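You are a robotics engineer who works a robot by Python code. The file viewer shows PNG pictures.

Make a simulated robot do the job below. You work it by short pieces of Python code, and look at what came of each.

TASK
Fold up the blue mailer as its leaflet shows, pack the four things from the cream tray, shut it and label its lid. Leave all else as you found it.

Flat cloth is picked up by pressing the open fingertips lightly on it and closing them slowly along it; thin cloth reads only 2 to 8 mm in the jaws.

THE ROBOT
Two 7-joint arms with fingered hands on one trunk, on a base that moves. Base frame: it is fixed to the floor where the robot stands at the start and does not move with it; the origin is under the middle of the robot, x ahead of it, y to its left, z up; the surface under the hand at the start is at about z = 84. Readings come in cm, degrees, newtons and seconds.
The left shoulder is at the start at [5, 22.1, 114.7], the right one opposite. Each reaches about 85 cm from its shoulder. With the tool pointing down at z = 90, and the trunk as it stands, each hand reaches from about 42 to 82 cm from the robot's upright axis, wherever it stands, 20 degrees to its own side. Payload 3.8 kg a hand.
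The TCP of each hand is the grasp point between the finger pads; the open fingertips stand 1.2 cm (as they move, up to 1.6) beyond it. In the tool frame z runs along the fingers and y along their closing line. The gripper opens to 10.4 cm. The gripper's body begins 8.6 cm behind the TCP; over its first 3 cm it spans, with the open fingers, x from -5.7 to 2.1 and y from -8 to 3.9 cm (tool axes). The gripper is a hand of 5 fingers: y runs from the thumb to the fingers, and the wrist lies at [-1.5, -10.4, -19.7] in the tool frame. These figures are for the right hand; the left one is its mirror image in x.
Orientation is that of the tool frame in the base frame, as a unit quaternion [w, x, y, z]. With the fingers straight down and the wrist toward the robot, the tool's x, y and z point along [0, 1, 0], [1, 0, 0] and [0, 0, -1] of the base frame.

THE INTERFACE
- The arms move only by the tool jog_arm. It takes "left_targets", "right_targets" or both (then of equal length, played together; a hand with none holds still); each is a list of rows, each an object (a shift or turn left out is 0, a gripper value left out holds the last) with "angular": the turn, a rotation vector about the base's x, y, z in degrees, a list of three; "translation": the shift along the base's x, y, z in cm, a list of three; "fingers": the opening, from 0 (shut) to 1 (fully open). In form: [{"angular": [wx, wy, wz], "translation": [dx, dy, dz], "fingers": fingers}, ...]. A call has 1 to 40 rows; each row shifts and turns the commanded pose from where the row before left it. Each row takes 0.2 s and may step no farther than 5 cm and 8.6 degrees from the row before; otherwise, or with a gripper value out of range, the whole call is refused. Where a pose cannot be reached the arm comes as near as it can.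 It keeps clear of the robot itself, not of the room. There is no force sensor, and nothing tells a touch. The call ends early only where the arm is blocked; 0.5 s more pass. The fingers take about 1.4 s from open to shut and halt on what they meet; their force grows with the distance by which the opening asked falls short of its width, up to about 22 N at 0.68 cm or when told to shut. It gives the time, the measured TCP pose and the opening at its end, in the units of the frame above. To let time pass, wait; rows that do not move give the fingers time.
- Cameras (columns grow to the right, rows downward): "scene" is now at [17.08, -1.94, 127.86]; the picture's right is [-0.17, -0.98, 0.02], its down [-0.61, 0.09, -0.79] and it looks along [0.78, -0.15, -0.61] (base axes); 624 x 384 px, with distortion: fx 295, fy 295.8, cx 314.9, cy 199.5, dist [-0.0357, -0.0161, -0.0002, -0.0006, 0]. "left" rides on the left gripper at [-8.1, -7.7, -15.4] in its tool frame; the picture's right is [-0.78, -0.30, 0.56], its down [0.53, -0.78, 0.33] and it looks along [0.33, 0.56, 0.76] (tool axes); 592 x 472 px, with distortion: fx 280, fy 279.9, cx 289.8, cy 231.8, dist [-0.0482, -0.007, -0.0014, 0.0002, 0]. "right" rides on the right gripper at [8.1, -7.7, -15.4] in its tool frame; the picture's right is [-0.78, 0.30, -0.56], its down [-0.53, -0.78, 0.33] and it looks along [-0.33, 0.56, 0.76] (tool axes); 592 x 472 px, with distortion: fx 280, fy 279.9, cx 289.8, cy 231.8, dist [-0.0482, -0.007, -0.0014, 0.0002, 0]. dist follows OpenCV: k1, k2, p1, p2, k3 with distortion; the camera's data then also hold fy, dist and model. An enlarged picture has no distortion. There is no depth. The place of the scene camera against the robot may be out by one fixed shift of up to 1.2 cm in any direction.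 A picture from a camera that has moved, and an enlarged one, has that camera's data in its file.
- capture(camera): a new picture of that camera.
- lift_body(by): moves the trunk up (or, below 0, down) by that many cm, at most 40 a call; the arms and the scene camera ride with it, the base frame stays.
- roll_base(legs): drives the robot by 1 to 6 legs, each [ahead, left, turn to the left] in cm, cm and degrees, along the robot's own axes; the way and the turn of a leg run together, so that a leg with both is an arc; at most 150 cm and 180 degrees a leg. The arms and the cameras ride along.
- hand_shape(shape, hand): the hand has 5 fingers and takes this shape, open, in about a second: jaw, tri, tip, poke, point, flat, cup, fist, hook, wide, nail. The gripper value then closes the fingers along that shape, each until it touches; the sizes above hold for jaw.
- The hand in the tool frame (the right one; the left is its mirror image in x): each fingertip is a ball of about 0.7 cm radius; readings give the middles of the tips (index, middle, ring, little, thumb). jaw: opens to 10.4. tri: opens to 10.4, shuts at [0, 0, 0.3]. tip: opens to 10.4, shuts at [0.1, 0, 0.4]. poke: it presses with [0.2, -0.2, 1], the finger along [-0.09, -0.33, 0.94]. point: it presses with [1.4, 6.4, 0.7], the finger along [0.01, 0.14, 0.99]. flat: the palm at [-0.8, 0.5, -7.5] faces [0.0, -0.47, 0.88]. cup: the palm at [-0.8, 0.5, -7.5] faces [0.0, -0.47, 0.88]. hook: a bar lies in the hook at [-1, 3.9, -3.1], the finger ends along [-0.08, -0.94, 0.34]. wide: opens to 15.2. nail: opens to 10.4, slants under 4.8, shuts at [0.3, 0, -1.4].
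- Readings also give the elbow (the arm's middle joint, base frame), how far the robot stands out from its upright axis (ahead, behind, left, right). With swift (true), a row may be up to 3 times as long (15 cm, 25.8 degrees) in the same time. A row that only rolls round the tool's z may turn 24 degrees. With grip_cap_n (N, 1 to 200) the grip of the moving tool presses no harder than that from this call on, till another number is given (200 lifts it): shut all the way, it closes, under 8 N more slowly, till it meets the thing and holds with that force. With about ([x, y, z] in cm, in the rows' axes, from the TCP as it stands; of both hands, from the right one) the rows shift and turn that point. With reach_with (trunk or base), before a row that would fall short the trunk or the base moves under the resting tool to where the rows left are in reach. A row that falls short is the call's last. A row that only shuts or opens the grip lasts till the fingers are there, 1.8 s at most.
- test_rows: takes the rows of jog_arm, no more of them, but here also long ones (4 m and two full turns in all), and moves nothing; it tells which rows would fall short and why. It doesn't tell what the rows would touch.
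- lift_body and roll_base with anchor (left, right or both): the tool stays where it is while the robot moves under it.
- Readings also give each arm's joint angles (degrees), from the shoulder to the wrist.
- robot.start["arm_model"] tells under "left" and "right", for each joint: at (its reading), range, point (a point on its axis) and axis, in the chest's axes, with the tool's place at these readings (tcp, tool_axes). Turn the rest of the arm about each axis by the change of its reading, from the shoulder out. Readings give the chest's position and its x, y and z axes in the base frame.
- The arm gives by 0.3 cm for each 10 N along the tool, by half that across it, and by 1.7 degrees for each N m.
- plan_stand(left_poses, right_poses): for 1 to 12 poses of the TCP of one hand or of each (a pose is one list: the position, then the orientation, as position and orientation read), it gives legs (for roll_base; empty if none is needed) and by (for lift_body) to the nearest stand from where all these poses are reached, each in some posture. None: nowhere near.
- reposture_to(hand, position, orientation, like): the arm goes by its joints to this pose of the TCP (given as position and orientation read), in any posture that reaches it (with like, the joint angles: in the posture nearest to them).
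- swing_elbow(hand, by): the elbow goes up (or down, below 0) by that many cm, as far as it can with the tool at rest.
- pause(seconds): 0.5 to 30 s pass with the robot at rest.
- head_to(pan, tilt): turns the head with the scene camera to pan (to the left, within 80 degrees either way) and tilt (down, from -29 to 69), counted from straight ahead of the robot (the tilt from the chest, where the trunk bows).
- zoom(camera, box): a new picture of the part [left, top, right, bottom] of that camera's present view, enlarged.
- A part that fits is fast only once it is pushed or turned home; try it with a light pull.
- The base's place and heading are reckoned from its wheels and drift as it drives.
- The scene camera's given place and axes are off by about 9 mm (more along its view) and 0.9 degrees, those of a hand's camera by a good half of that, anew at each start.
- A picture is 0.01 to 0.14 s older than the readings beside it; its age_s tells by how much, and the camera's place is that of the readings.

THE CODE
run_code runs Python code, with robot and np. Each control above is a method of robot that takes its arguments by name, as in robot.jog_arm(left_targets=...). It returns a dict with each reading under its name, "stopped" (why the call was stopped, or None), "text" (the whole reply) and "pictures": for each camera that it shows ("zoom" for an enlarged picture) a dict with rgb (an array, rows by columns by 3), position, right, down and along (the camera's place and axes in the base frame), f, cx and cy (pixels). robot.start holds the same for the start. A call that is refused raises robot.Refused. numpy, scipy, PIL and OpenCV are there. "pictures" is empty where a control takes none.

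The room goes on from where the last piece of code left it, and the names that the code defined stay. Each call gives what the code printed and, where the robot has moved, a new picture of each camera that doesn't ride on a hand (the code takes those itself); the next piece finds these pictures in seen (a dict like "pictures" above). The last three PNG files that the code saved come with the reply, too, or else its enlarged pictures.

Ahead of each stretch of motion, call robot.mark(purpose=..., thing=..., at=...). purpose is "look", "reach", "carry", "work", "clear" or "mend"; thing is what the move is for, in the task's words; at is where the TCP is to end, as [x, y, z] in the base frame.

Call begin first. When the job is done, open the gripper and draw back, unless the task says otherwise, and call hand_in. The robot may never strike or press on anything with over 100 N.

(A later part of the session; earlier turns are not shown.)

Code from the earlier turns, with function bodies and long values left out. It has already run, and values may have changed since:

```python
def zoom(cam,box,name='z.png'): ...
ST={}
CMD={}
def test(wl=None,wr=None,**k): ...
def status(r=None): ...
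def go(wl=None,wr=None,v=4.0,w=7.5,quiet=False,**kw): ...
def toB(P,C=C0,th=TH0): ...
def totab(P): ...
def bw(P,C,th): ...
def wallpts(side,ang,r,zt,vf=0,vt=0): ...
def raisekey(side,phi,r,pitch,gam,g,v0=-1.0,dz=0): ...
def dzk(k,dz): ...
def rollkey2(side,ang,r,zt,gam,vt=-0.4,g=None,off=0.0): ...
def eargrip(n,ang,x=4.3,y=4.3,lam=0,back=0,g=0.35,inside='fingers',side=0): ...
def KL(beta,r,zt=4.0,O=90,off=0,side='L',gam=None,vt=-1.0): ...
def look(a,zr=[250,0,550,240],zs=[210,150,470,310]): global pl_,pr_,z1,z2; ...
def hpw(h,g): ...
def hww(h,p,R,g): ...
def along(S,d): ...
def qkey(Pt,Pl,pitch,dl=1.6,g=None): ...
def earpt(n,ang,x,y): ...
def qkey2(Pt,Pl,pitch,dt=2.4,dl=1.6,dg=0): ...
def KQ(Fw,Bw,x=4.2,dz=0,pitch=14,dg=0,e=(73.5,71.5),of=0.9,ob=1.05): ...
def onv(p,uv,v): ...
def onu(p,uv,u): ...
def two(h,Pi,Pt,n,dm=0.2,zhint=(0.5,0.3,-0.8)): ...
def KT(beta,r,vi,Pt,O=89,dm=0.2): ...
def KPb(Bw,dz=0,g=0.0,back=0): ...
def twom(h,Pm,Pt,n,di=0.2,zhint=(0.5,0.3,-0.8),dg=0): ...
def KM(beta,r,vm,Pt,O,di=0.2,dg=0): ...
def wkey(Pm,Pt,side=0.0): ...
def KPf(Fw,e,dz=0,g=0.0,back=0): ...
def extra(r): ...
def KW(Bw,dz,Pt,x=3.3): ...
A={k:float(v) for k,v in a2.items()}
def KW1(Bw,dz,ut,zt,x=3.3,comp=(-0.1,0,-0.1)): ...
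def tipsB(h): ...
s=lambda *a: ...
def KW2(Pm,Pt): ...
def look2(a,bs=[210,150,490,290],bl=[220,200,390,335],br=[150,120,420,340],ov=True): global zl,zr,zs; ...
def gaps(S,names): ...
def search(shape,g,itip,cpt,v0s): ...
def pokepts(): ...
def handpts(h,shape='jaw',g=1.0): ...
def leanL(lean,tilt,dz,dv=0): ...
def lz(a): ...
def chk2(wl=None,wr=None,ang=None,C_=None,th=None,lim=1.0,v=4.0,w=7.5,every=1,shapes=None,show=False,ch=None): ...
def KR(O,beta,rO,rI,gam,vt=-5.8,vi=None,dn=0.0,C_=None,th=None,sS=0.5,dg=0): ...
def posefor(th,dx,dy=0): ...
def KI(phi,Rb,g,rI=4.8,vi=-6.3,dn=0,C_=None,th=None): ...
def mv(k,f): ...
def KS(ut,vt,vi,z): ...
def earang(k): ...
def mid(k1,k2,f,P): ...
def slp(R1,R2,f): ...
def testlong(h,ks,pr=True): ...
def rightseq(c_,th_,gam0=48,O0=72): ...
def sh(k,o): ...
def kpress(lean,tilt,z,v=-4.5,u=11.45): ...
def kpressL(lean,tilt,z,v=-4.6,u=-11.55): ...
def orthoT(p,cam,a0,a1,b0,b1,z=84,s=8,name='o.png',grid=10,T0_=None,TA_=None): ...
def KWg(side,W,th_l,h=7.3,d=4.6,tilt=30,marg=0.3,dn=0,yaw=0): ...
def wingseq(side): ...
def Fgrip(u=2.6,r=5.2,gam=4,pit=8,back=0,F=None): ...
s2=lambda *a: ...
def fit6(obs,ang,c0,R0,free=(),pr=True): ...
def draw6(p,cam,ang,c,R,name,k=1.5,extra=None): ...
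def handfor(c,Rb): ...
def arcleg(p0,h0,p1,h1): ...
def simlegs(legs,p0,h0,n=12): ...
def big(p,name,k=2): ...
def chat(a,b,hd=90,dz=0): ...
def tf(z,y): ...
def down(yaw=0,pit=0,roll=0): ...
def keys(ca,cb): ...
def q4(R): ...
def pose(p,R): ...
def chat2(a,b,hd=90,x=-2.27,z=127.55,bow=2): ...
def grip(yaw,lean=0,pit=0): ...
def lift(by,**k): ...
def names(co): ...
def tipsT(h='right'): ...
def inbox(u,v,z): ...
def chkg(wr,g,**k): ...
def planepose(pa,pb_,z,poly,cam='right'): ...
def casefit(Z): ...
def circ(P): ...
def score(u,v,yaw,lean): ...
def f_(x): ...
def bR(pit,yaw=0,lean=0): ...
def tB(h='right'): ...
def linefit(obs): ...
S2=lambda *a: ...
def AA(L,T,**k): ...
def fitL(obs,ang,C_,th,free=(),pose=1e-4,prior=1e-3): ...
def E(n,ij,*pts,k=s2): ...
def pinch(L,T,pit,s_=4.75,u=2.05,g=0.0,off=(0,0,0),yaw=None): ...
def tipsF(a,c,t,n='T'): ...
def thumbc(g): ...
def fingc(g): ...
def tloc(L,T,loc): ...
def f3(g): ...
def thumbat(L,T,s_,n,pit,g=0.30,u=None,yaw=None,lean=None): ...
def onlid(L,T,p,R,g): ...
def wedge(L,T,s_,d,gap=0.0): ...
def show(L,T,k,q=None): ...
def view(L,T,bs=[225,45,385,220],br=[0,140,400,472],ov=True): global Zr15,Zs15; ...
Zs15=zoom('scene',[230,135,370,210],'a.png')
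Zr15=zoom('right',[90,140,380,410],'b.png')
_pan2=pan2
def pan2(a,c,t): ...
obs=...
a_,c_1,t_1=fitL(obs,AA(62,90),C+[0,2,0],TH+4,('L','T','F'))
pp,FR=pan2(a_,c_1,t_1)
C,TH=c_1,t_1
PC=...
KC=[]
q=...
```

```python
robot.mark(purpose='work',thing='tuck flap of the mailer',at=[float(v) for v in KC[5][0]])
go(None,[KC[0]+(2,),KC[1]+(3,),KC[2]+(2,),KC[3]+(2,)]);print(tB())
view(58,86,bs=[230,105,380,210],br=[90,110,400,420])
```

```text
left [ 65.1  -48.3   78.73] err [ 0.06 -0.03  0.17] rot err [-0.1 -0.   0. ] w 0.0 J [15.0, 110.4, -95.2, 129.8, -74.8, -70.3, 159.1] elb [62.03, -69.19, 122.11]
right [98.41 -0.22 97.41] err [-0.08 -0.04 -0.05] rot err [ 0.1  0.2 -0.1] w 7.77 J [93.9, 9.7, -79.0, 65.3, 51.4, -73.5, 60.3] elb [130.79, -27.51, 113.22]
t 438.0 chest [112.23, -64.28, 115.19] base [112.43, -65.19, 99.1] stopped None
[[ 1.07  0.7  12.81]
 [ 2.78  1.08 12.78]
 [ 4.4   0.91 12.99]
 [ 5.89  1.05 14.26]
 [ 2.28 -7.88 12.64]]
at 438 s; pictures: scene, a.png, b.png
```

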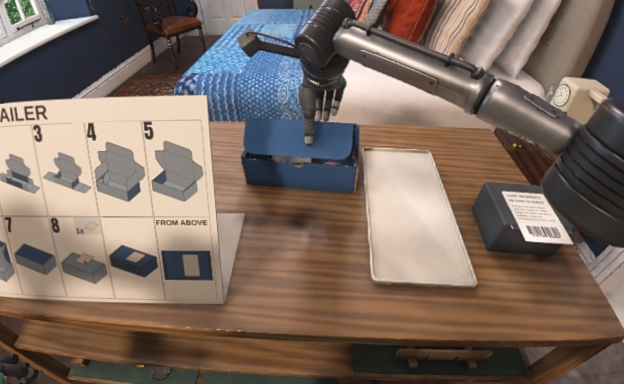

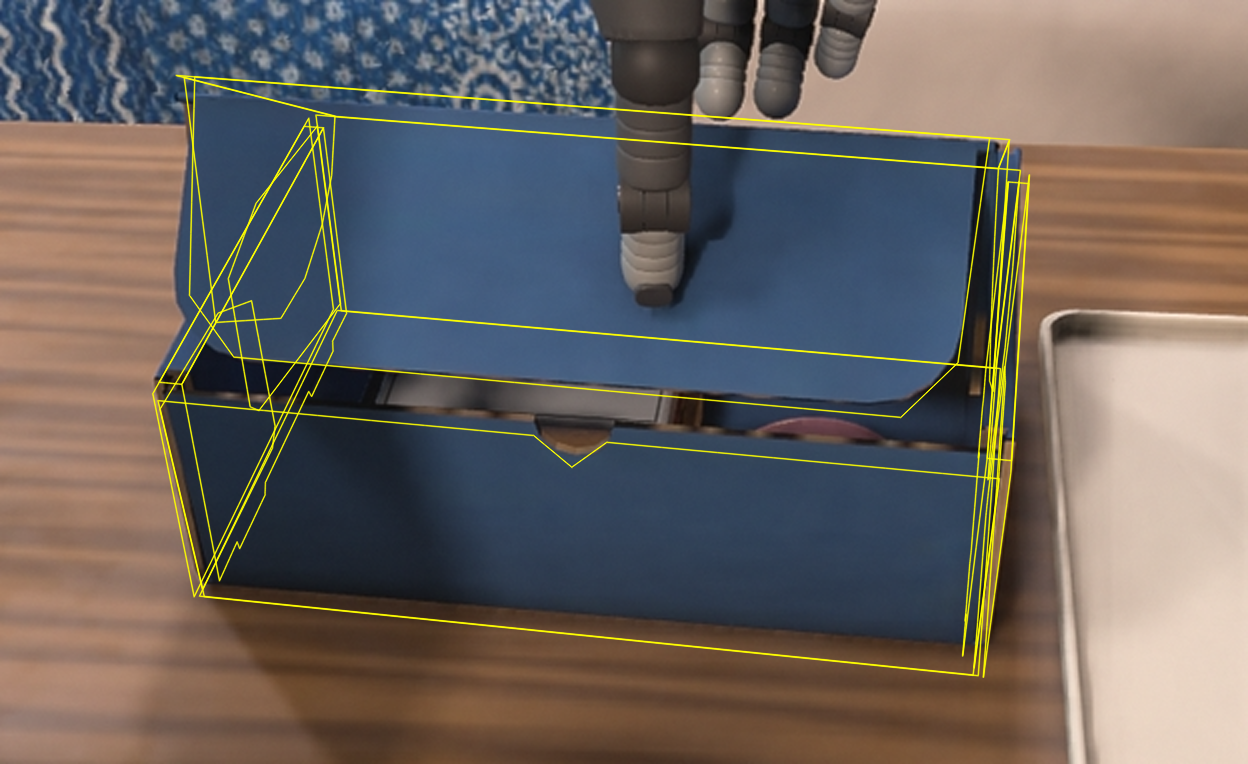

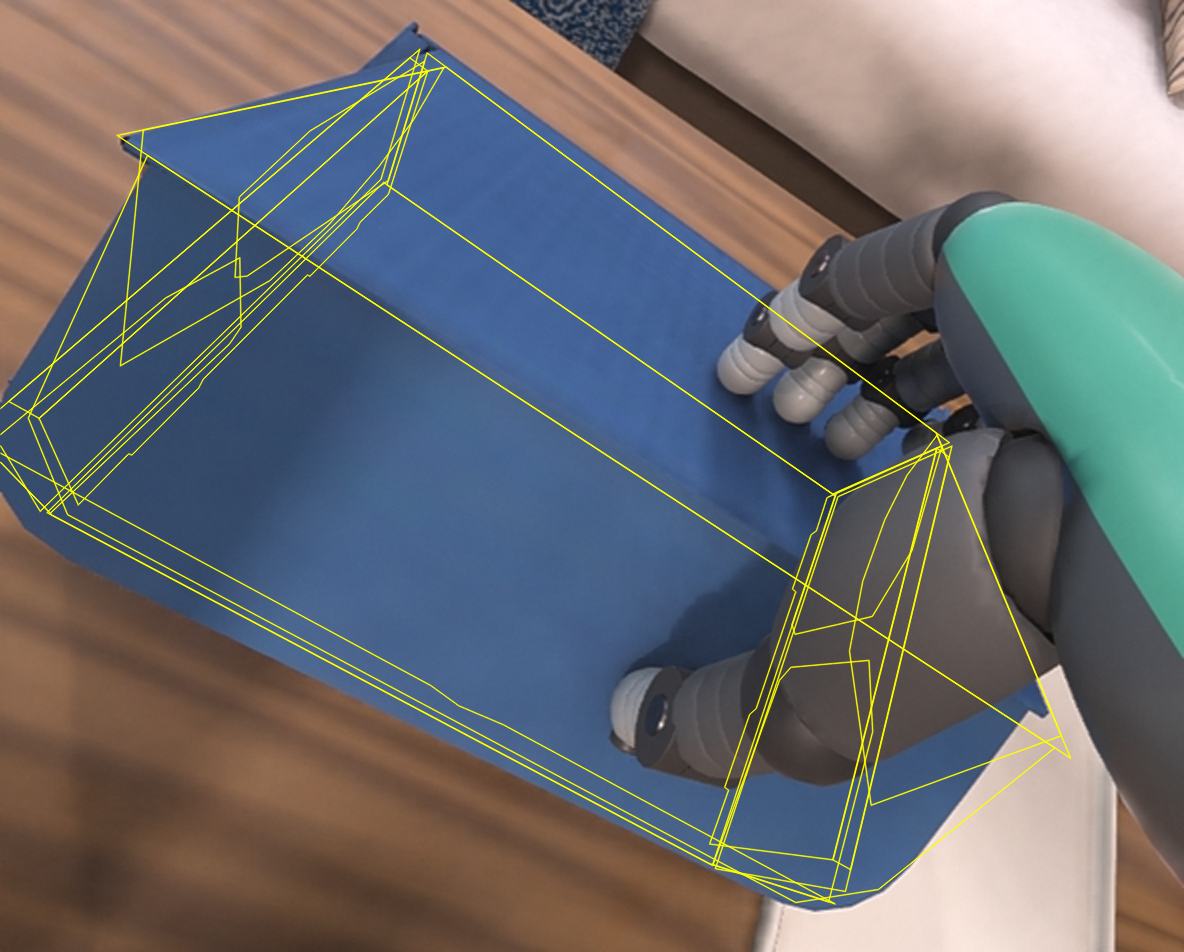

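```python
Zs15=zoom('scene',[230,105,380,210],'a.png');big(Zs15,'a.png');Zr15=zoom('right',[70,110,400,430],'b.png');big(Zr15,'b.png')
z3=zoom('right',[260,200,350,270],'c.png');big(z3,'c.png',1.5)
```

```text
at 438 s; pictures: a.png, b.png, c.png
```

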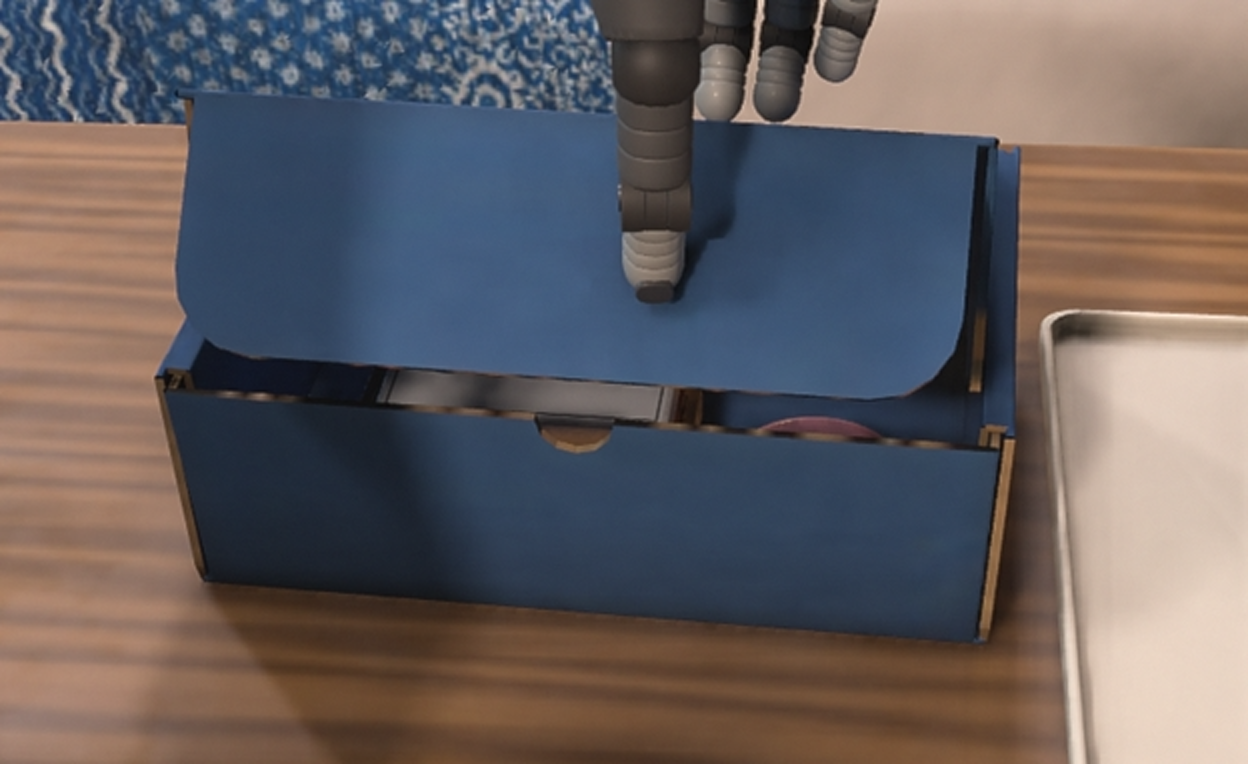

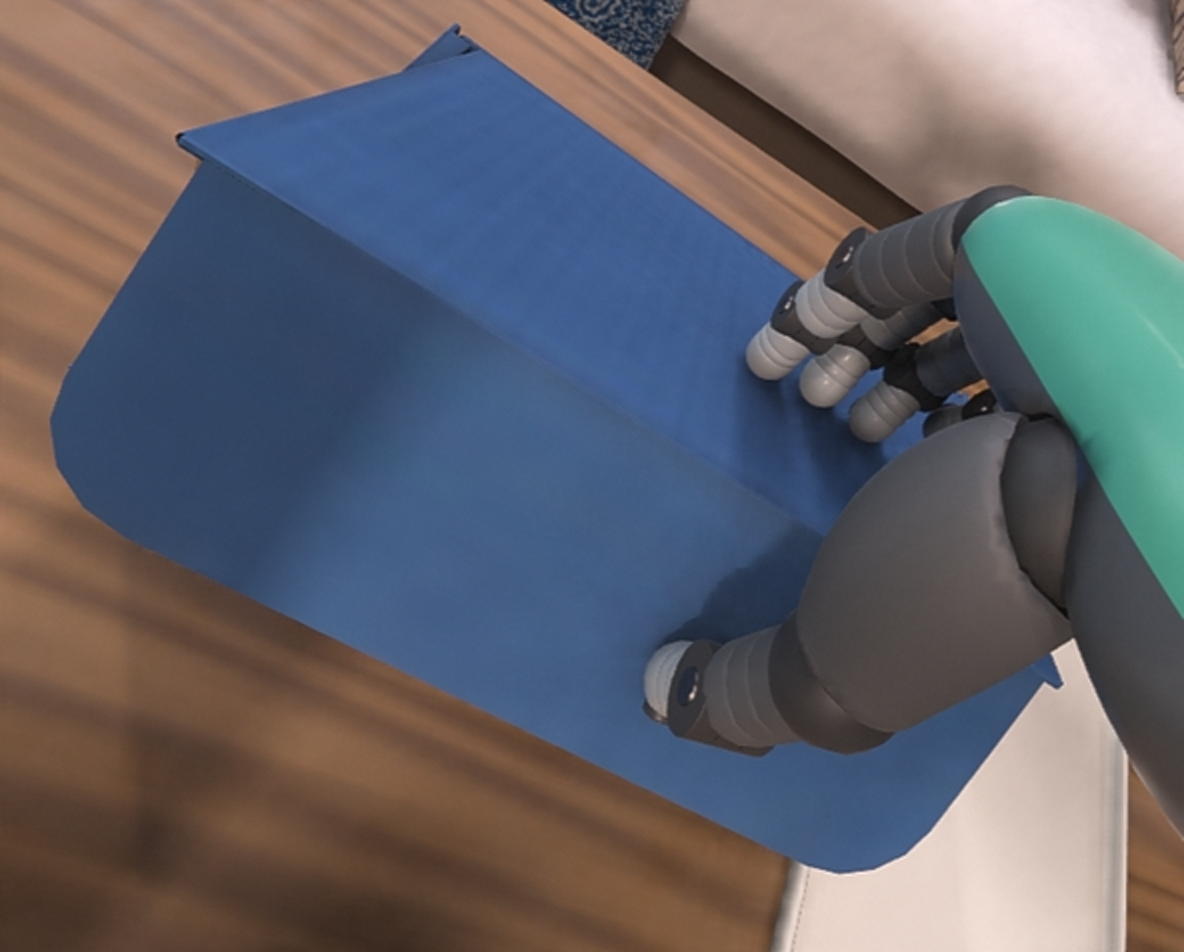

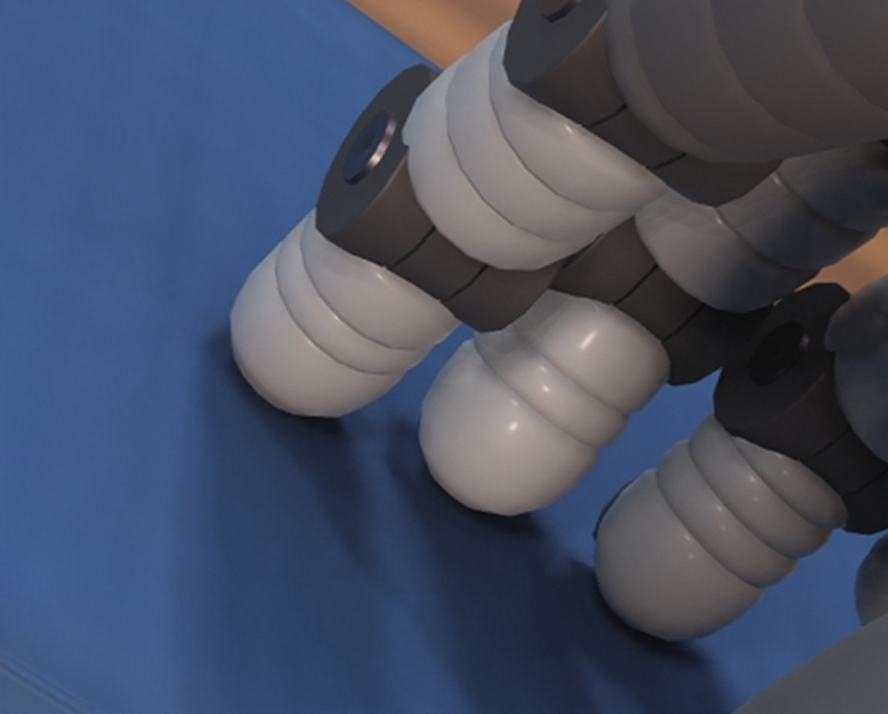

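```python
obs=[('scene',Zs15,E('Fo',1,(206,581))+E('Fo',0,(980,641))+E('Fo',2,(166,392))+E('Fo',6,(997,450))+E('To',(3,4),(270,356),(560,377),(870,399))+E('L',3,(177,95))+E('Ko',(0,1),(300,99),(560,114),(950,135))),
     ('right',Zr15,E('L',3,(179,140))+E('L',2,(1060,686))+E('Ko',(0,1),(300,207),(560,368),(790,510))+E('To',(3,4),(170,561),(480,707),(780,854))+E('Lo',(0,1),(520,78),(780,264))+E('Lo',(0,3),(250,113),(440,61)))]
a_,c_1,t_1=fitL(obs,AA(61,78),C+[0,1.2,0],TH+2,('L','T','F','B'));print('on T',tipsF(a_,c_1,t_1)[4]);print('on L',tipsF(a_,c_1,t_1,'L')-[0,14.65,0])
pp,FR=pan2(a_,c_1,t_1);print('tip outer',toB(pp['To'][3],c_1,t_1),'F top',toB(pp['F'][2],c_1,t_1),'corners',totab(bw([[12.05,7.9,0],[12.05,-8,0],[-12.05,-8,0]],c_1,t_1)))
```

```text
C [[ 67.23 -21.88   0.25]] th 5.5 {'L': 55.1, 'T': 73.1, 'F': 84.8, 'B': 95.2} Labs 60.3 res [ 0.1 -0.  -0.2 -0.  -0.1 -0.   0.1  0.  -0.1 -0.1 -0.1  0.  -0.1 -0.2 -0.2 -0.1 -0.   0.1  0.1  0.   0.1  0.1  0.1 -0.  -0.1  0.  -0.2 -0.2  0.   0.1]
on T [ 2.28  4.21 -0.96]
on L [[ 1.35 -5.25 -0.67]
 [ 3.07 -5.55 -0.8 ]
 [ 4.69 -5.25 -0.88]
 [ 6.18 -4.7  -2.03]
 [ 2.28  2.14  3.75]]
tip outer [[  8.8  -10.87  10.21]] F top [[-11.5   -8.48   7.47]] corners [[ 79.78 -14.8    0.25]
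 [ 78.72 -30.66   0.25]
 [ 54.68 -29.07   0.25]]
at 438 s; pictures: none, as the robot has not moved
```

```python
C,TH=c_1,t_1;A.update(B=95.0,F=85.5);UT=2.3;YW,LN=2,-4
PC=[(60,81,3.95,5.5,-0.25),(59.5,91,3.65,5.45,-0.3)]
KC=[];q=None;print(tB()[[1,4]],CMD['right'][2])
for L,T,s_,d,gp in PC:
    k,pit=wedge(L,T,s_,d,gp);KC.append(k);print(round(pit),toB(k[0]+k[1].apply([fingc(k[2]),thumbc(k[2])]),C,TH).round(1).tolist(),end=' ');q=show(L,T,k,q)
go(None,[KC[0]+(2,),KC[1]+(2,)]);print(tB())
view(59.5,91,bs=[230,105,380,210],br=[70,110,400,430])
```

```text
[[ 3.07 -0.39 12.78]
 [ 2.28 -9.33 12.64]] 0.47563012001439386
3 [[2.3, -0.5, 12.8], [2.3, -8.8, 12.4]] 60 81 g 0.45 [[ 2.2 -4.6 12.9]] [ 93.  10. -80.  67.  49. -72.  62.] 0.0 fing [[1.4, 5.4, -0.2], [3.1, 5.5, -0.2]] L:-0.3(mid9) T:-0.1(thumb9)
5 [[2.3, -0.5, 12.8], [2.3, -8.1, 12.3]] 60 91 g 0.41 [[ 2.2 -4.3 12.9]] [ 93.  11. -80.  68.  48. -71.  63.] 0.0 fing [[1.4, 5.4, -0.3], [3.2, 5.4, -0.3]] L:-0.3(mid9) T:-0.1(thumb9)
left [ 65.1  -48.29  78.72] err [ 0.06 -0.02  0.16] rot err [-0.1 -0.   0. ] w 0.0 J [15.0, 110.4, -95.2, 129.8, -74.8, -70.3, 159.1] elb [62.03, -69.19, 122.11]
right [98.39  0.25 97.16] err [-0.07 -0.07  0.01] rot err [ 0.2 -0.1  0. ] w 6.13 J [93.1, 11.0, -80.2, 68.1, 47.5, -71.5, 63.0] elb [131.08, -27.57, 112.48]
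t 439.6 chest [112.23, -64.27, 115.19] base [112.43, -65.19, 99.1] stopped None
[[ 1.36 -0.8  12.8 ]
 [ 3.05 -0.61 12.74]
 [ 4.75 -0.89 13.04]
 [ 6.19 -0.81 14.06]
 [ 2.27 -8.41 12.24]]
at 440 s; pictures: scene, a.png, b.png
```

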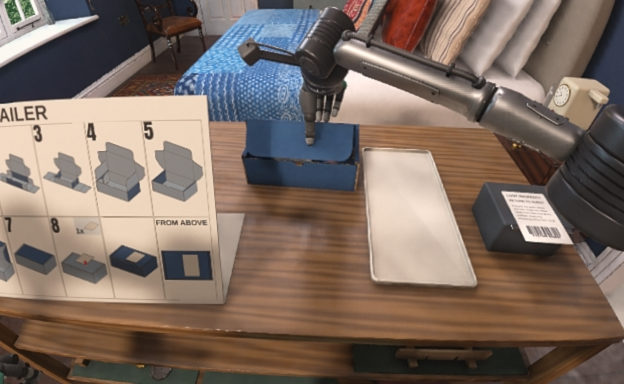

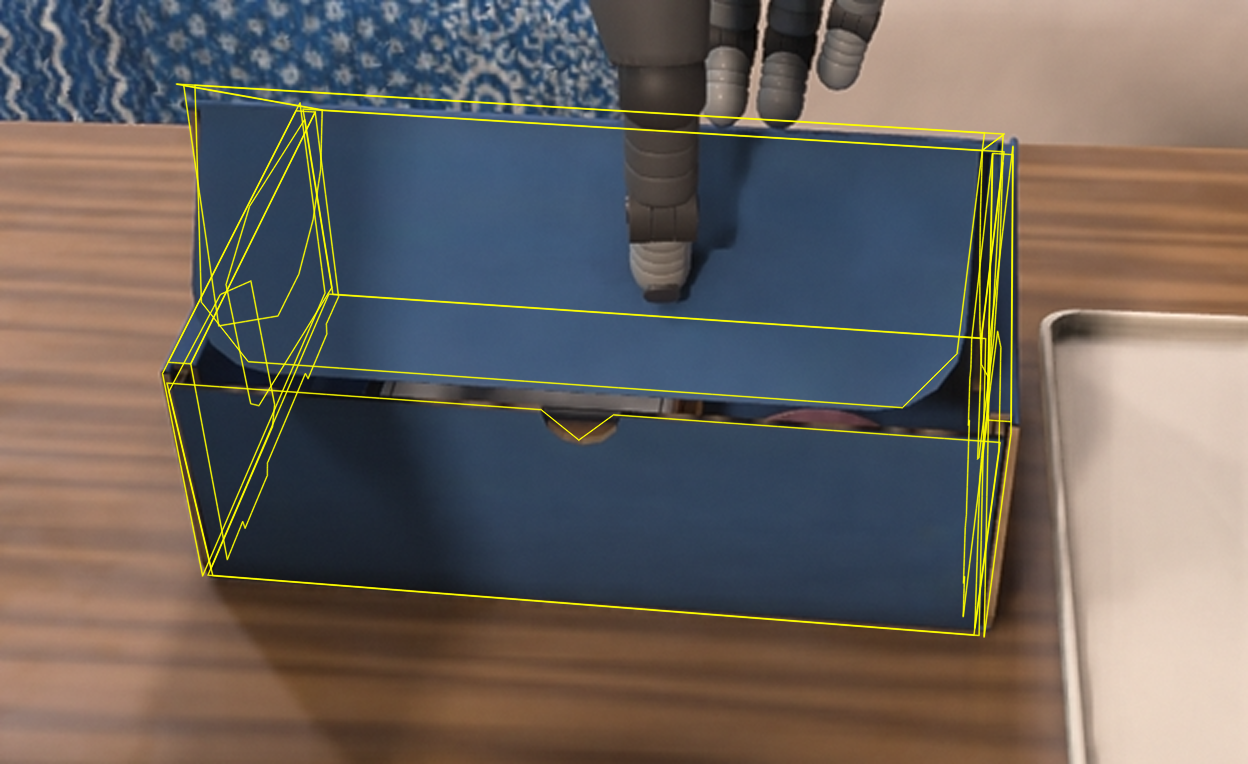

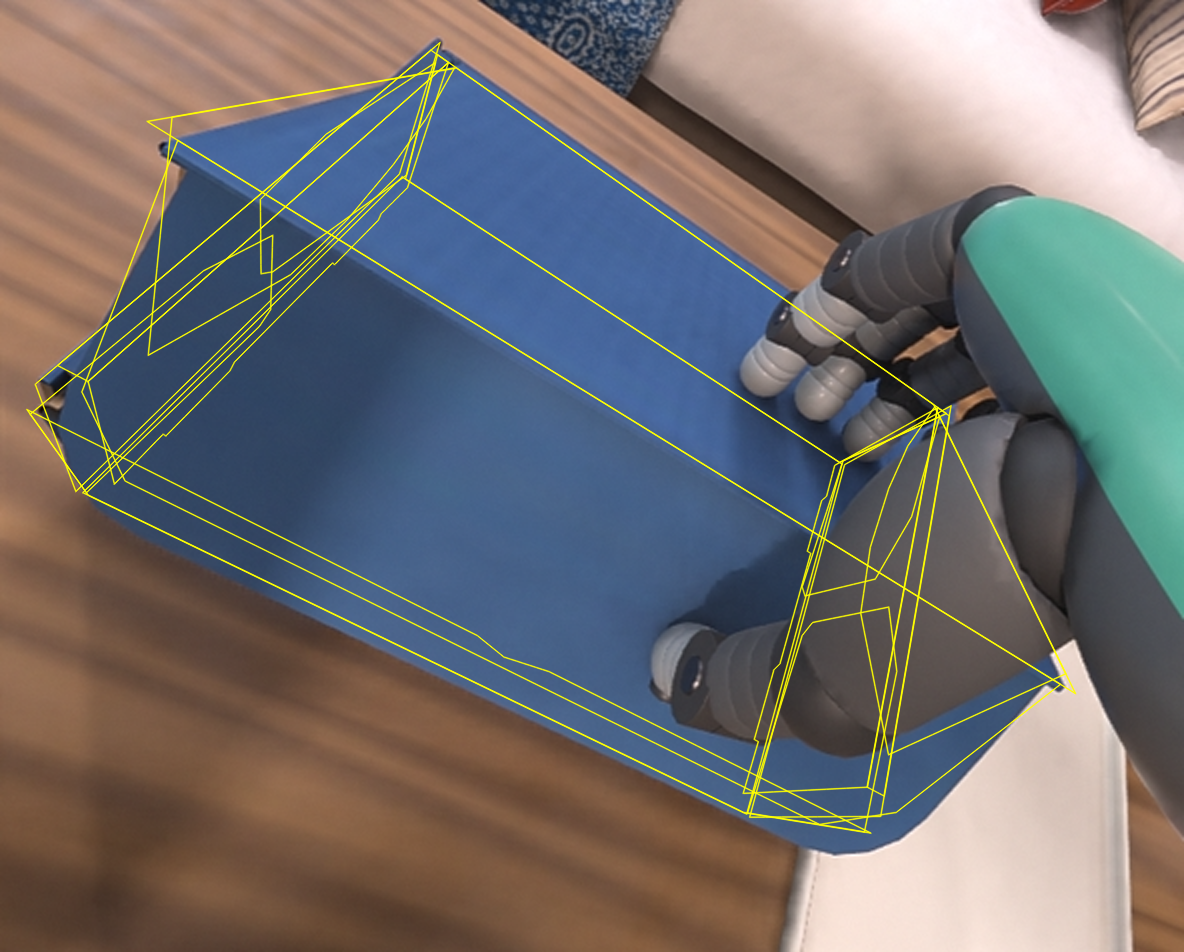

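```python
big(Zs15,'a.png');big(Zr15,'b.png')
obs=[('scene',Zs15,E('Fo',1,(210,576))+E('Fo',0,(984,628))+E('Fo',2,(170,387))+E('Fo',6,(1002,437))+E('To',(3,4),(280,373),(560,390),(870,408))+E('Ko',(0,1),(300,104),(560,117),(950,138))),
     ('right',Zr15,E('L',3,(162,149))+E('L',2,(1062,690))+E('Ko',(0,1),(300,224),(560,381),(790,520))+E('To',(3,4),(170,552),(480,695),(780,841))+E('Lo',(0,1),(520,101),(780,284))+E('Lo',(0,3),(250,121),(430,74)))]
a_,c_1,t_1=fitL(obs,AA(61,85),C,TH,('L','T','F','B'));print('on T',tipsF(a_,c_1,t_1)[4]);print('on L',tipsF(a_,c_1,t_1,'L')-[0,14.65,0])
pp,FR=pan2(a_,c_1,t_1);print('tip outer',toB(pp['To'][3],c_1,t_1),'F top',toB(pp['F'][2],c_1,t_1))
```

```text
C [[ 67.37 -21.51   0.25]] th 6.1 {'L': 55.3, 'T': 81.6, 'F': 84.8, 'B': 96.1} Labs 61.4 res [ 0.3 -0.  -0.1  0.1  0.1 -0.   0.1  0.1 -0.1 -0.1 -0.2 -0.1 -0.1 -0.1 -0.1 -0.   0.  -0.   0.   0.   0.  -0.  -0.1  0.1 -0.  -0.   0.1  0.1]
on T [ 2.06  3.63 -0.96]
on L [[ 1.23 -4.95 -0.69]
 [ 2.92 -5.13 -0.72]
 [ 4.62 -4.72 -0.84]
 [ 6.06 -4.3  -1.77]
 [ 2.06  1.48  3.45]]
tip outer [[  8.8  -10.28   9.12]] F top [[-11.5   -8.48   7.47]]
at 440 s; pictures: a.png, b.png
```

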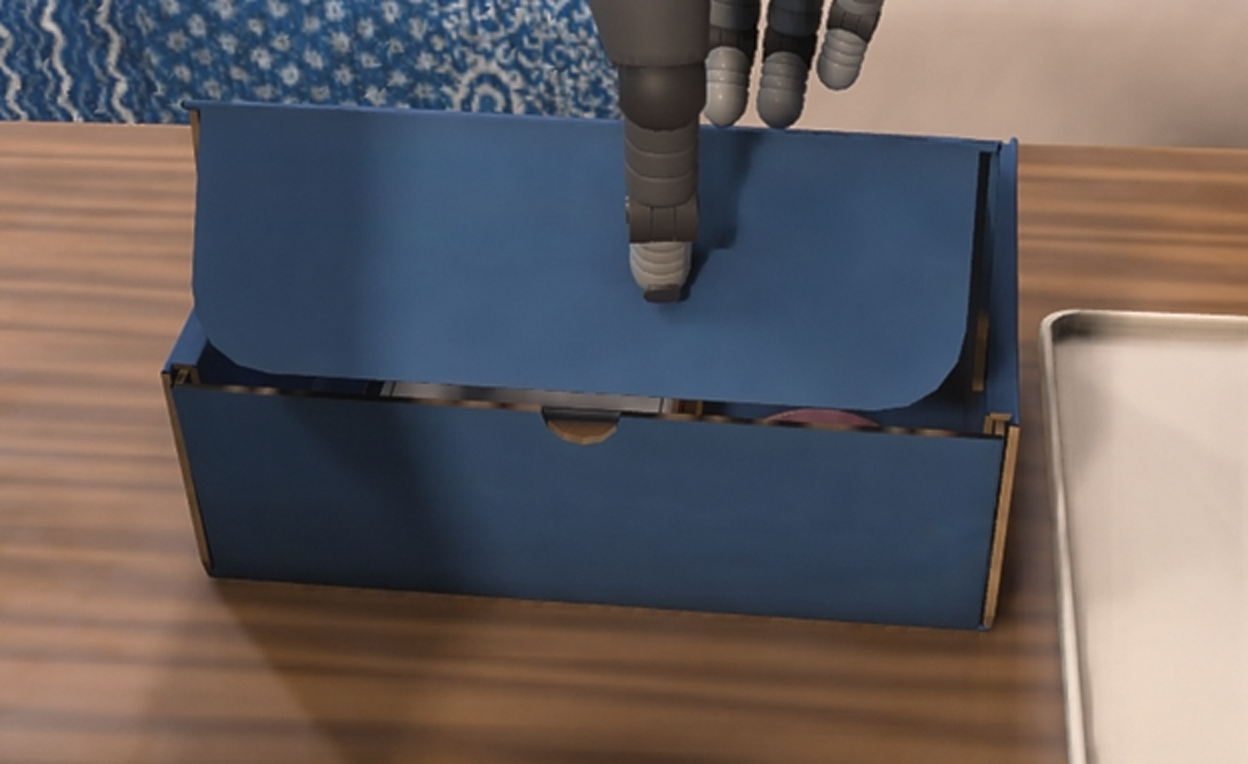

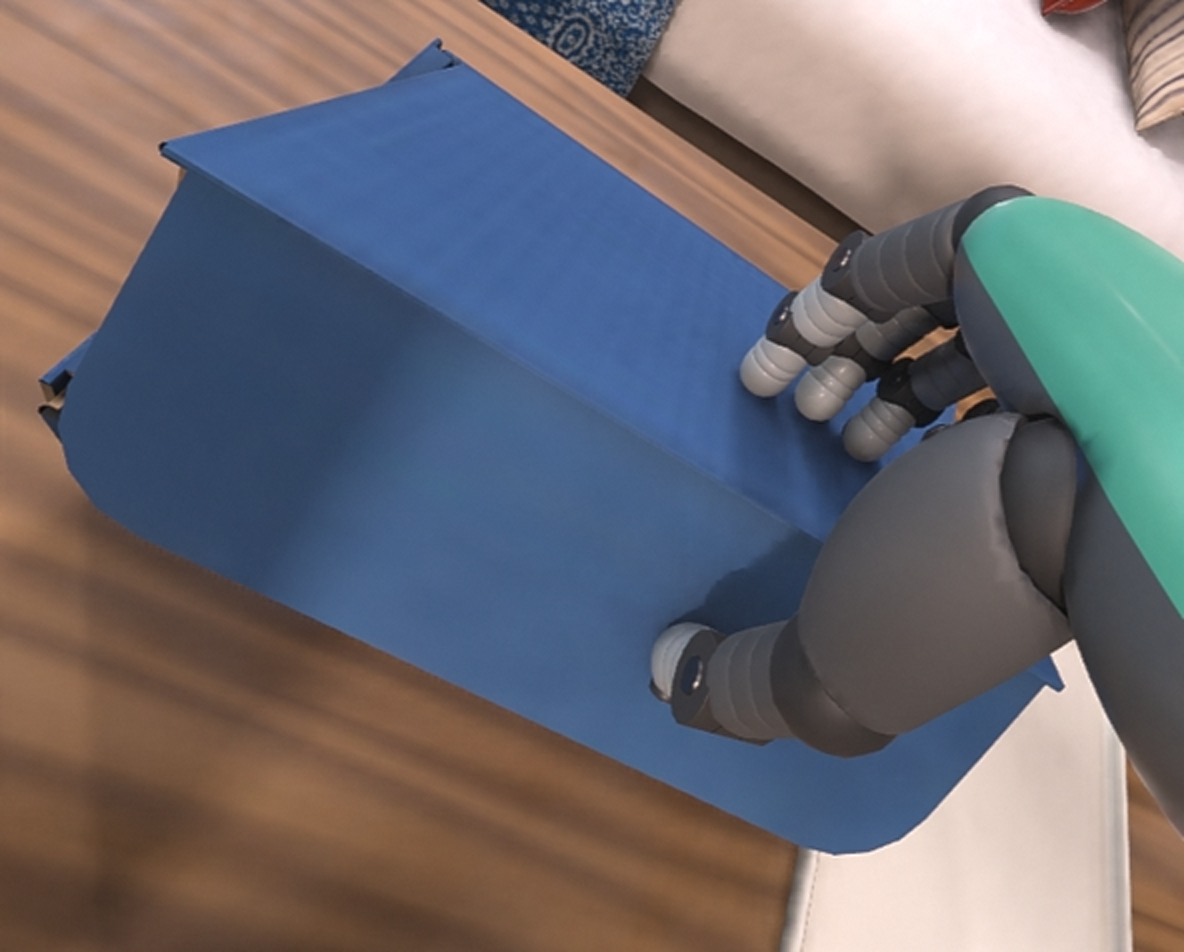

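```python
C,TH=c_1,t_1;A.update(B=96.0,F=85);UT=2.1;YW,LN=1.5,-4
PC=[(61,91,3.45,5.05,-0.28),(60.3,102,3.25,5.0,-0.33)]
KC=[];q=None;print(tB()[[1,4]],CMD['right'][2])
for L,T,s_,d,gp in PC:
    k,pit=wedge(L,T,s_,d,gp);KC.append(k);print(round(pit),toB(k[0]+k[1].apply([fingc(k[2]),thumbc(k[2])]),C,TH).round(1).tolist(),end=' ');q=show(L,T,k,q)
go(None,[KC[0]+(2,),KC[1]+(2,)]);print(tB())
view(60,100,bs=[230,105,380,210],br=[70,110,400,430],ov=False)
```

```text
[[ 2.92 -1.02 12.74]
 [ 2.06 -8.82 12.24]] 0.40925475349084817
7 [[2.2, -1.1, 12.8], [2.1, -8.3, 12.1]] 61 91 g 0.38 [[ 2.1 -4.7 12.8]] [ 93.  12. -81.  70.  45. -71.  65.] 0.0 fing [[1.3, 5.0, -0.2], [3.0, 5.1, -0.3]] L:-0.3(mid9) T:-0.1(thumb9)
9 [[2.2, -1.1, 12.9], [2.1, -7.6, 12.0]] 60 102 g 0.34 [[ 2.1 -4.4 12.8]] [ 92.  12. -82.  71.  43. -70.  66.] 0.0 fing [[1.3, 4.9, -0.3], [3.1, 5.0, -0.3]] L:-0.4(mid9) T:-0.1(thumb9)
left [ 65.09 -48.3   78.72] err [ 0.05 -0.03  0.16] rot err [-0.1 -0.   0. ] w 0.0 J [15.0, 110.4, -95.2, 129.8, -74.8, -70.3, 159.1] elb [62.03, -69.19, 122.11]
right [98.52  0.6  97.11] err [ 0.08 -0.05  0.06] rot err [0.1 0.1 0.1] w 5.11 J [92.4, 12.6, -81.3, 71.6, 43.0, -69.8, 66.4] elb [132.41, -27.46, 112.2]
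t 441.2 chest [112.22, -64.27, 115.19] base [112.43, -65.19, 99.1] stopped None
[[ 1.39 -1.49 13.01]
 [ 3.2  -1.04 12.97]
 [ 4.71 -1.49 13.13]
 [ 6.34 -1.54 14.26]
 [ 2.19 -7.84 12.02]]
at 441 s; pictures: scene, a.png, b.png
```

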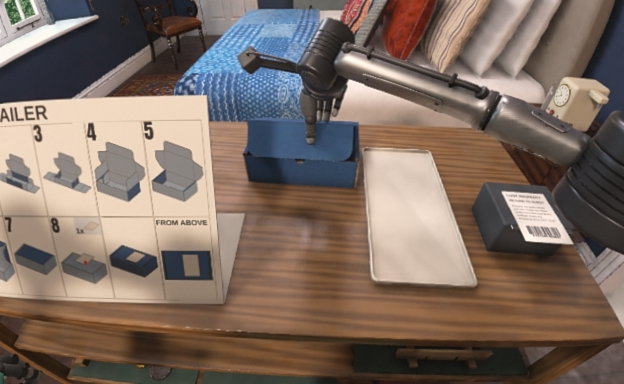

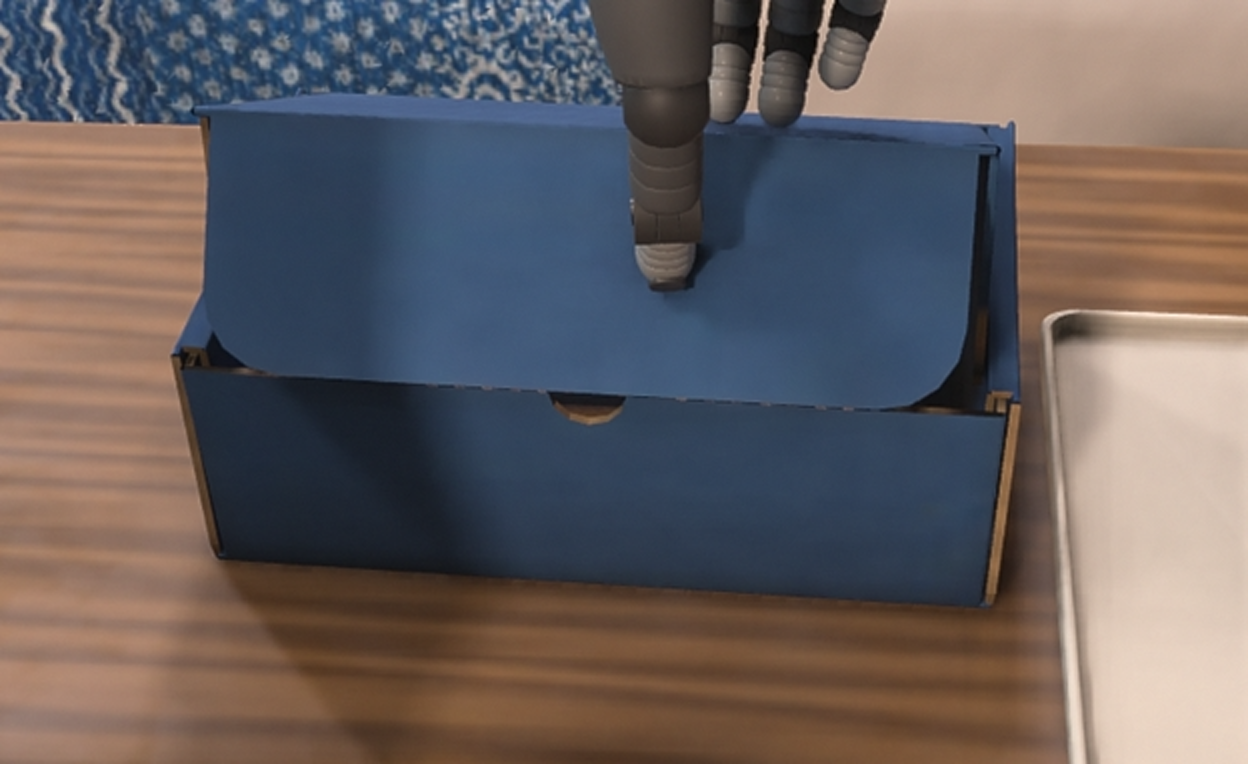

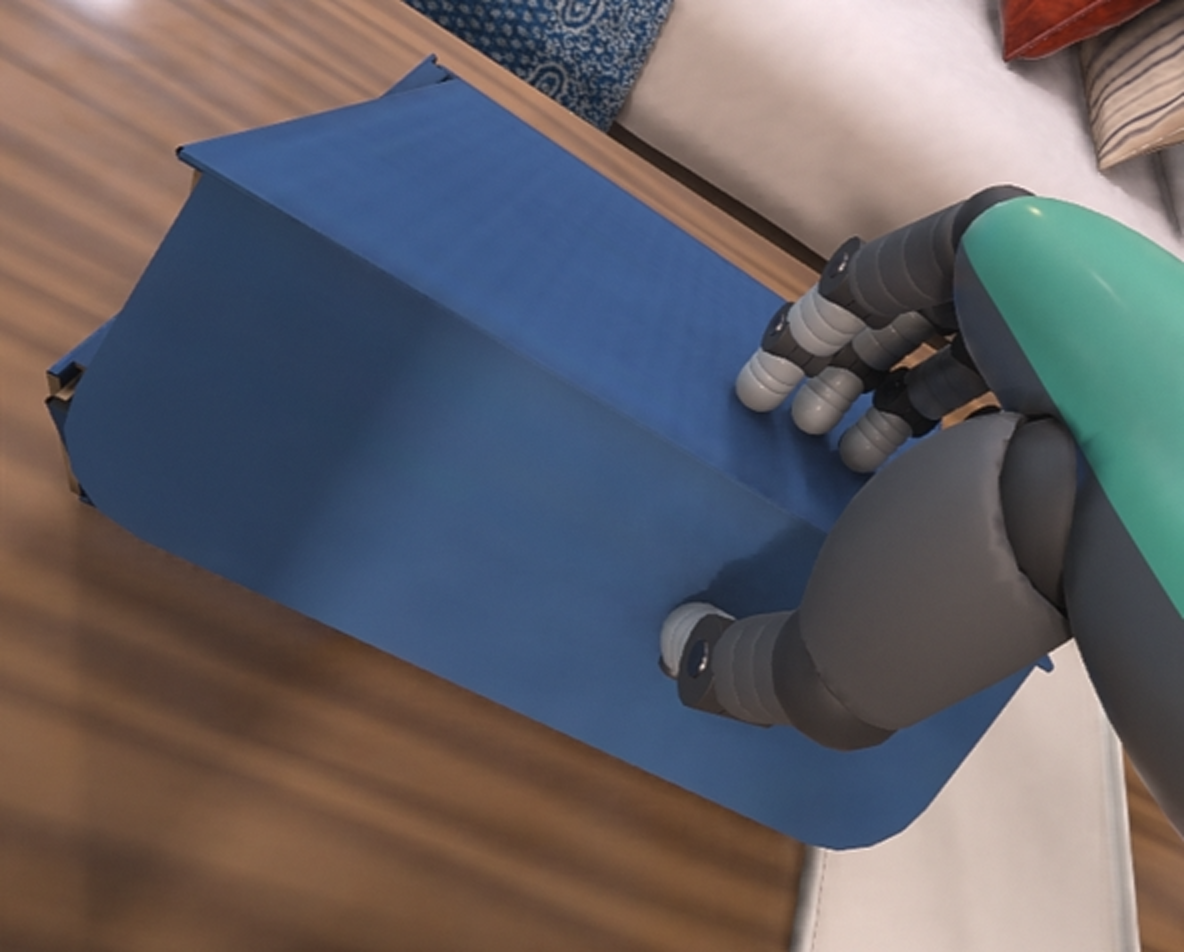

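```python
obs=[('scene',Zs15,E('Fo',1,(221,557))+E('Fo',0,(987,605))+E('Fo',2,(183,368))+E('Fo',6,(1004,416))+E('To',(3,4),(290,376),(560,392),(870,409))+E('L',3,(194,110))+E('L',2,(998,150))+E('Lo',(0,1),(400,97),(600,107),(900,121))),
     ('right',Zr15,E('L',3,(179,152))+E('L',2,(1050,668))+E('Ko',(0,1),(300,217),(560,370),(790,506))+E('To',(3,4),(170,554),(480,696),(780,837))+E('Lo',(0,1),(520,122),(780,296))+E('Lo',(0,3),(250,128),(430,85))+E('Fo',2,(46,402)))]
a_,c_1,t_1=fitL(obs,AA(63,83),C+[0,1,0],TH,('L','T','F','B'));print('on T',tipsF(a_,c_1,t_1)[4]);print('on L',tipsF(a_,c_1,t_1,'L')-[0,14.65,0])
pp,FR=pan2(a_,c_1,t_1);print('tip outer',toB(pp['To'][3],c_1,t_1),'F top',toB(pp['F'][2],c_1,t_1),'corners',totab(bw([[12.05,7.9,0],[12.05,-8,0],[-12.05,-8,0]],c_1,t_1)))
```

```text
C [[ 67.27 -20.45   0.25]] th 6.6 {'L': 56.4, 'T': 79.7, 'F': 85.1, 'B': 97.0} Labs 63.4 res [ 0.1 -0.  -0.3 -0.  -0.1 -0.1  0.  -0.1 -0.  -0.  -0.  -0.1 -0.1  0.1 -0.1 -0.2 -0.2 -0.1 -0.1  0.   0.2  0.1  0.   0.1  0.1 -0.  -0.   0.1 -0.1  0.   0.1
  0.1  0.   0.1]
on T [ 2.27  3.29 -0.9 ]
on L [[ 1.53 -3.77 -0.66]
 [ 3.34 -4.17 -0.82]
 [ 4.85 -3.69 -0.75]
 [ 6.48 -3.12 -1.74]
 [ 2.27  1.48  3.07]]
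tip outer [[  8.8  -10.63   8.66]] F top [[-11.5   -8.44   7.47]] corners [[ 79.68 -13.13   0.25]
 [ 78.93 -29.01   0.25]
 [ 54.85 -27.87   0.25]]
at 441 s; pictures: none, as the robot has not moved
```

```python
C,TH=c_1,t_1;A.update(B=95.5,F=85);UT=1.8;YW,LN=1,-4
PC=[(62,66,3.9,4.6,-0.1),(58,60,4.7,6.0,0.0),(54,58,5.5,7.2,-0.1)]
KC=[];q=None;print(tB()[[1,4]],CMD['right'][2])
for L,T,s_,d,gp in PC+[(54,80,5.2,7.1,-0.25),(54,105,4.9,7.0,-0.3),(60,104,4.9,7.0,-0.3),(68,101,4.9,7.0,-0.3)]:
    k,pit=wedge(L,T,s_,d,gp);KC.append(k);print(round(pit),toB(k[0]+k[1].apply([fingc(k[2]),thumbc(k[2])]),C,TH).round(1).tolist(),end=' ');q=show(L,T,k,q)
test(None,[k+(2,) for k in KC])
```

```text
[[ 3.34 -2.12 12.97]
 [ 2.27 -8.91 12.02]] 0.3393951712878053
3 [[1.9, -1.4, 13.1], [1.8, -9.5, 12.8]] 62 66 g 0.44 [[ 1.8 -5.5 13.3]] [ 93.   9. -79.  63.  50. -72.  60.] 0.0 fing [[1.1, 4.5, -0.0], [2.8, 4.6, -0.1]] L:-0.1(mid9) T:-0.1(thumb9)
-5 [[1.9, 0.2, 13.0], [1.8, -9.9, 14.0]] 58 60 g 0.58 [[ 1.8 -4.8 13.8]] [ 95.   2. -75.  49.  57. -74.  50.] 0.0 fing [[1.0, 5.9, 0.1], [2.7, 6.0, -0.0]] L:-0.0(mid9) T:-0.1(thumb9)
-11 [[1.9, 1.5, 12.7], [1.8, -10.2, 15.0]] 54 58 g 0.7 [[ 1.7 -4.3 14.2]] [ 98.  -7. -73.  30.  61. -75.  40.] 0.01 fing [[1.0, 7.1, -0.0], [2.7, 7.2, -0.1]] L:-0.1(mid9) T:-0.1(thumb9)
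-3 [[1.9, 1.4, 12.6], [1.8, -9.2, 13.2]] 54 80 g 0.6 [[ 1.8 -3.9 13.3]] [ 95.   1. -75.  48.  55. -72.  50.] 0.0 fing [[1.0, 7.0, -0.2], [2.7, 7.1, -0.3]] L:-0.3(mid9) T:-0.2(thumb9)
5 [[1.9, 1.2, 12.6], [1.8, -7.4, 11.9]] 54 105 g 0.48 [[ 1.8 -3.1 12.6]] [ 92.   6. -78.  57.  47. -68.  58.] 0.0 fing [[1.1, 6.9, -0.3], [2.8, 7.0, -0.3]] L:-0.3(mid9) T:-0.1(thumb9)
11 [[1.9, 0.7, 12.0], [1.8, -7.9, 10.4]] 60 104 g 0.48 [[ 1.8 -3.6 11.5]] [ 90.  10. -81.  66.  39. -66.  65.] 0.0 fing [[1.1, 6.9, -0.3], [2.8, 7.0, -0.3]] F:2.2(thumb9) L:-0.3(mid9) T:-0.1(thumb9)
18 [[1.9, 0.2, 11.1], [1.8, -8.4, 8.4]] 68 101 g 0.5 [[ 1.8 -4.2 10.1]] [ 88.  13. -83.  74.  29. -65.  74.] 0.0 fing [[1.1, 6.9, -0.2], [2.8, 7.0, -0.3]] F:0.2(thumb9) L:-0.3(mid9) T:-0.1(thumb9)
14 rows: every row is in reach
right fingertips at the last pose, as now bent (base frame): [[96.9, 4.8, 94.9], [98.5, 5.3, 94.9], [100.2, 5.1, 95.0], [101.8, 5.0, 96.1], [98.3, -1.3, 92.9]]
at 441 s; pictures: scene
```

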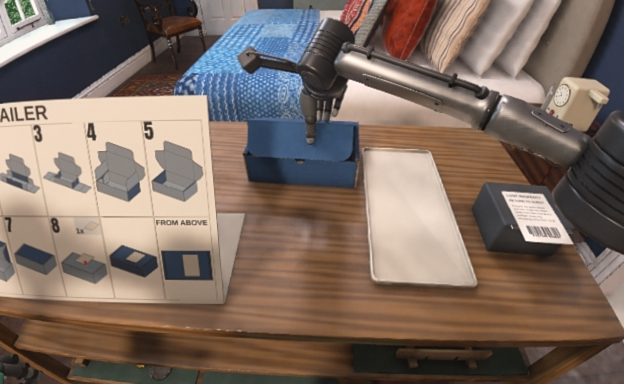

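```python
import inspect
print(KC)
status()
```

```text
[(array([98.04,  0.59, 97.51]), Rotation.from_matrix(array([[-0.99, -0.13, -0.08],
                            [-0.14,  0.99,  0.04],
                            [ 0.07,  0.05, -1.  ]])), np.float64(0.44041599184980534)), (array([97.95,  1.24, 98.06]), Rotation.from_matrix(array([[-0.99, -0.13, -0.06],
                            [-0.13,  0.99, -0.09],
                            [ 0.07, -0.08, -0.99]])), np.float64(0.580053463159518)), (array([97.87,  1.78, 98.41]), Rotation.from_matrix(array([[-0.99, -0.13, -0.05],
                            [-0.12,  0.97, -0.19],
                            [ 0.07, -0.18, -0.98]])), np.float64(0.6974491159091429)), (array([97.84,  2.17, 97.51]), Rotation.from_matrix(array([[-0.99, -0.13, -0.06],
                            [-0.13,  0.99, -0.06],
                            [ 0.07, -0.05, -1.  ]])), np.float64(0.6025381837176152)), (array([97.77,  2.95, 96.87]), Rotation.from_matrix(array([[-0.99, -0.13, -0.08],
                            [-0.14,  0.99,  0.08],
                            [ 0.07,  0.09, -0.99]])), np.float64(0.4793530748633869)), (array([97.83,  2.44, 95.8 ]), Rotation.from_matrix(array([[-0.99, -0.13, -0.09],
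                            [-0.14,  0.97,  0.18],
                            [ 0.07,  0.19, -0.98]])), np.float64(0.4839873979347634)), (array([97.89,  1.88, 94.32]), Rotation.from_matrix(array([[-0.99, -0.13, -0.11],
                            [-0.15,  0.94,  0.3 ],
                            [ 0.07,  0.31, -0.95]])), np.float64(0.4976408595329397))]
left [ 65.09 -48.3   78.72] err [ 0.05 -0.03  0.16] rot err [-0.1 -0.   0. ] w 0.0 J [15.0, 110.4, -95.2, 129.8, -74.8, -70.3, 159.1] elb [62.03, -69.19, 122.11]
right [98.52  0.6  97.11] err [ 0.08 -0.05  0.06] rot err [0.1 0.1 0.1] w 5.11 J [92.4, 12.6, -81.3, 71.6, 43.0, -69.8, 66.4] elb [132.41, -27.46, 112.2]
t 441.2 chest [112.22, -64.27, 115.19] base [112.43, -65.19, 99.1] stopped None
at 441 s; pictures: none, as the robot has not moved
```

```python
view(63.4,80,[230,105,380,210],[70,110,400,430])
print(A,C,TH)
print(tB().round(1))
```

```text
{'B': 95.5, 'L': -1.0, 'F': 85, 'eBR': 90, 'eFR': 90, 'eBL': 81.24506508968854, 'eFL': 92.25572116171601, 'OL': 90, 'SL': 90, 'IL': 90, 'OR': 90, 'SR': 90, 'IR': 90, 'WR': 87.0874336727189, 'WL': 92.97580919503226, 'T': 0} [95.65  5.82 84.25] 6.5810079886981505
[[ 1.5 -2.6 13. ]
 [ 3.3 -2.1 13. ]
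 [ 4.9 -2.6 13.1]
 [ 6.5 -2.7 14.3]
 [ 2.3 -8.9 12. ]]
at 441 s; pictures: a.png, b.png
```

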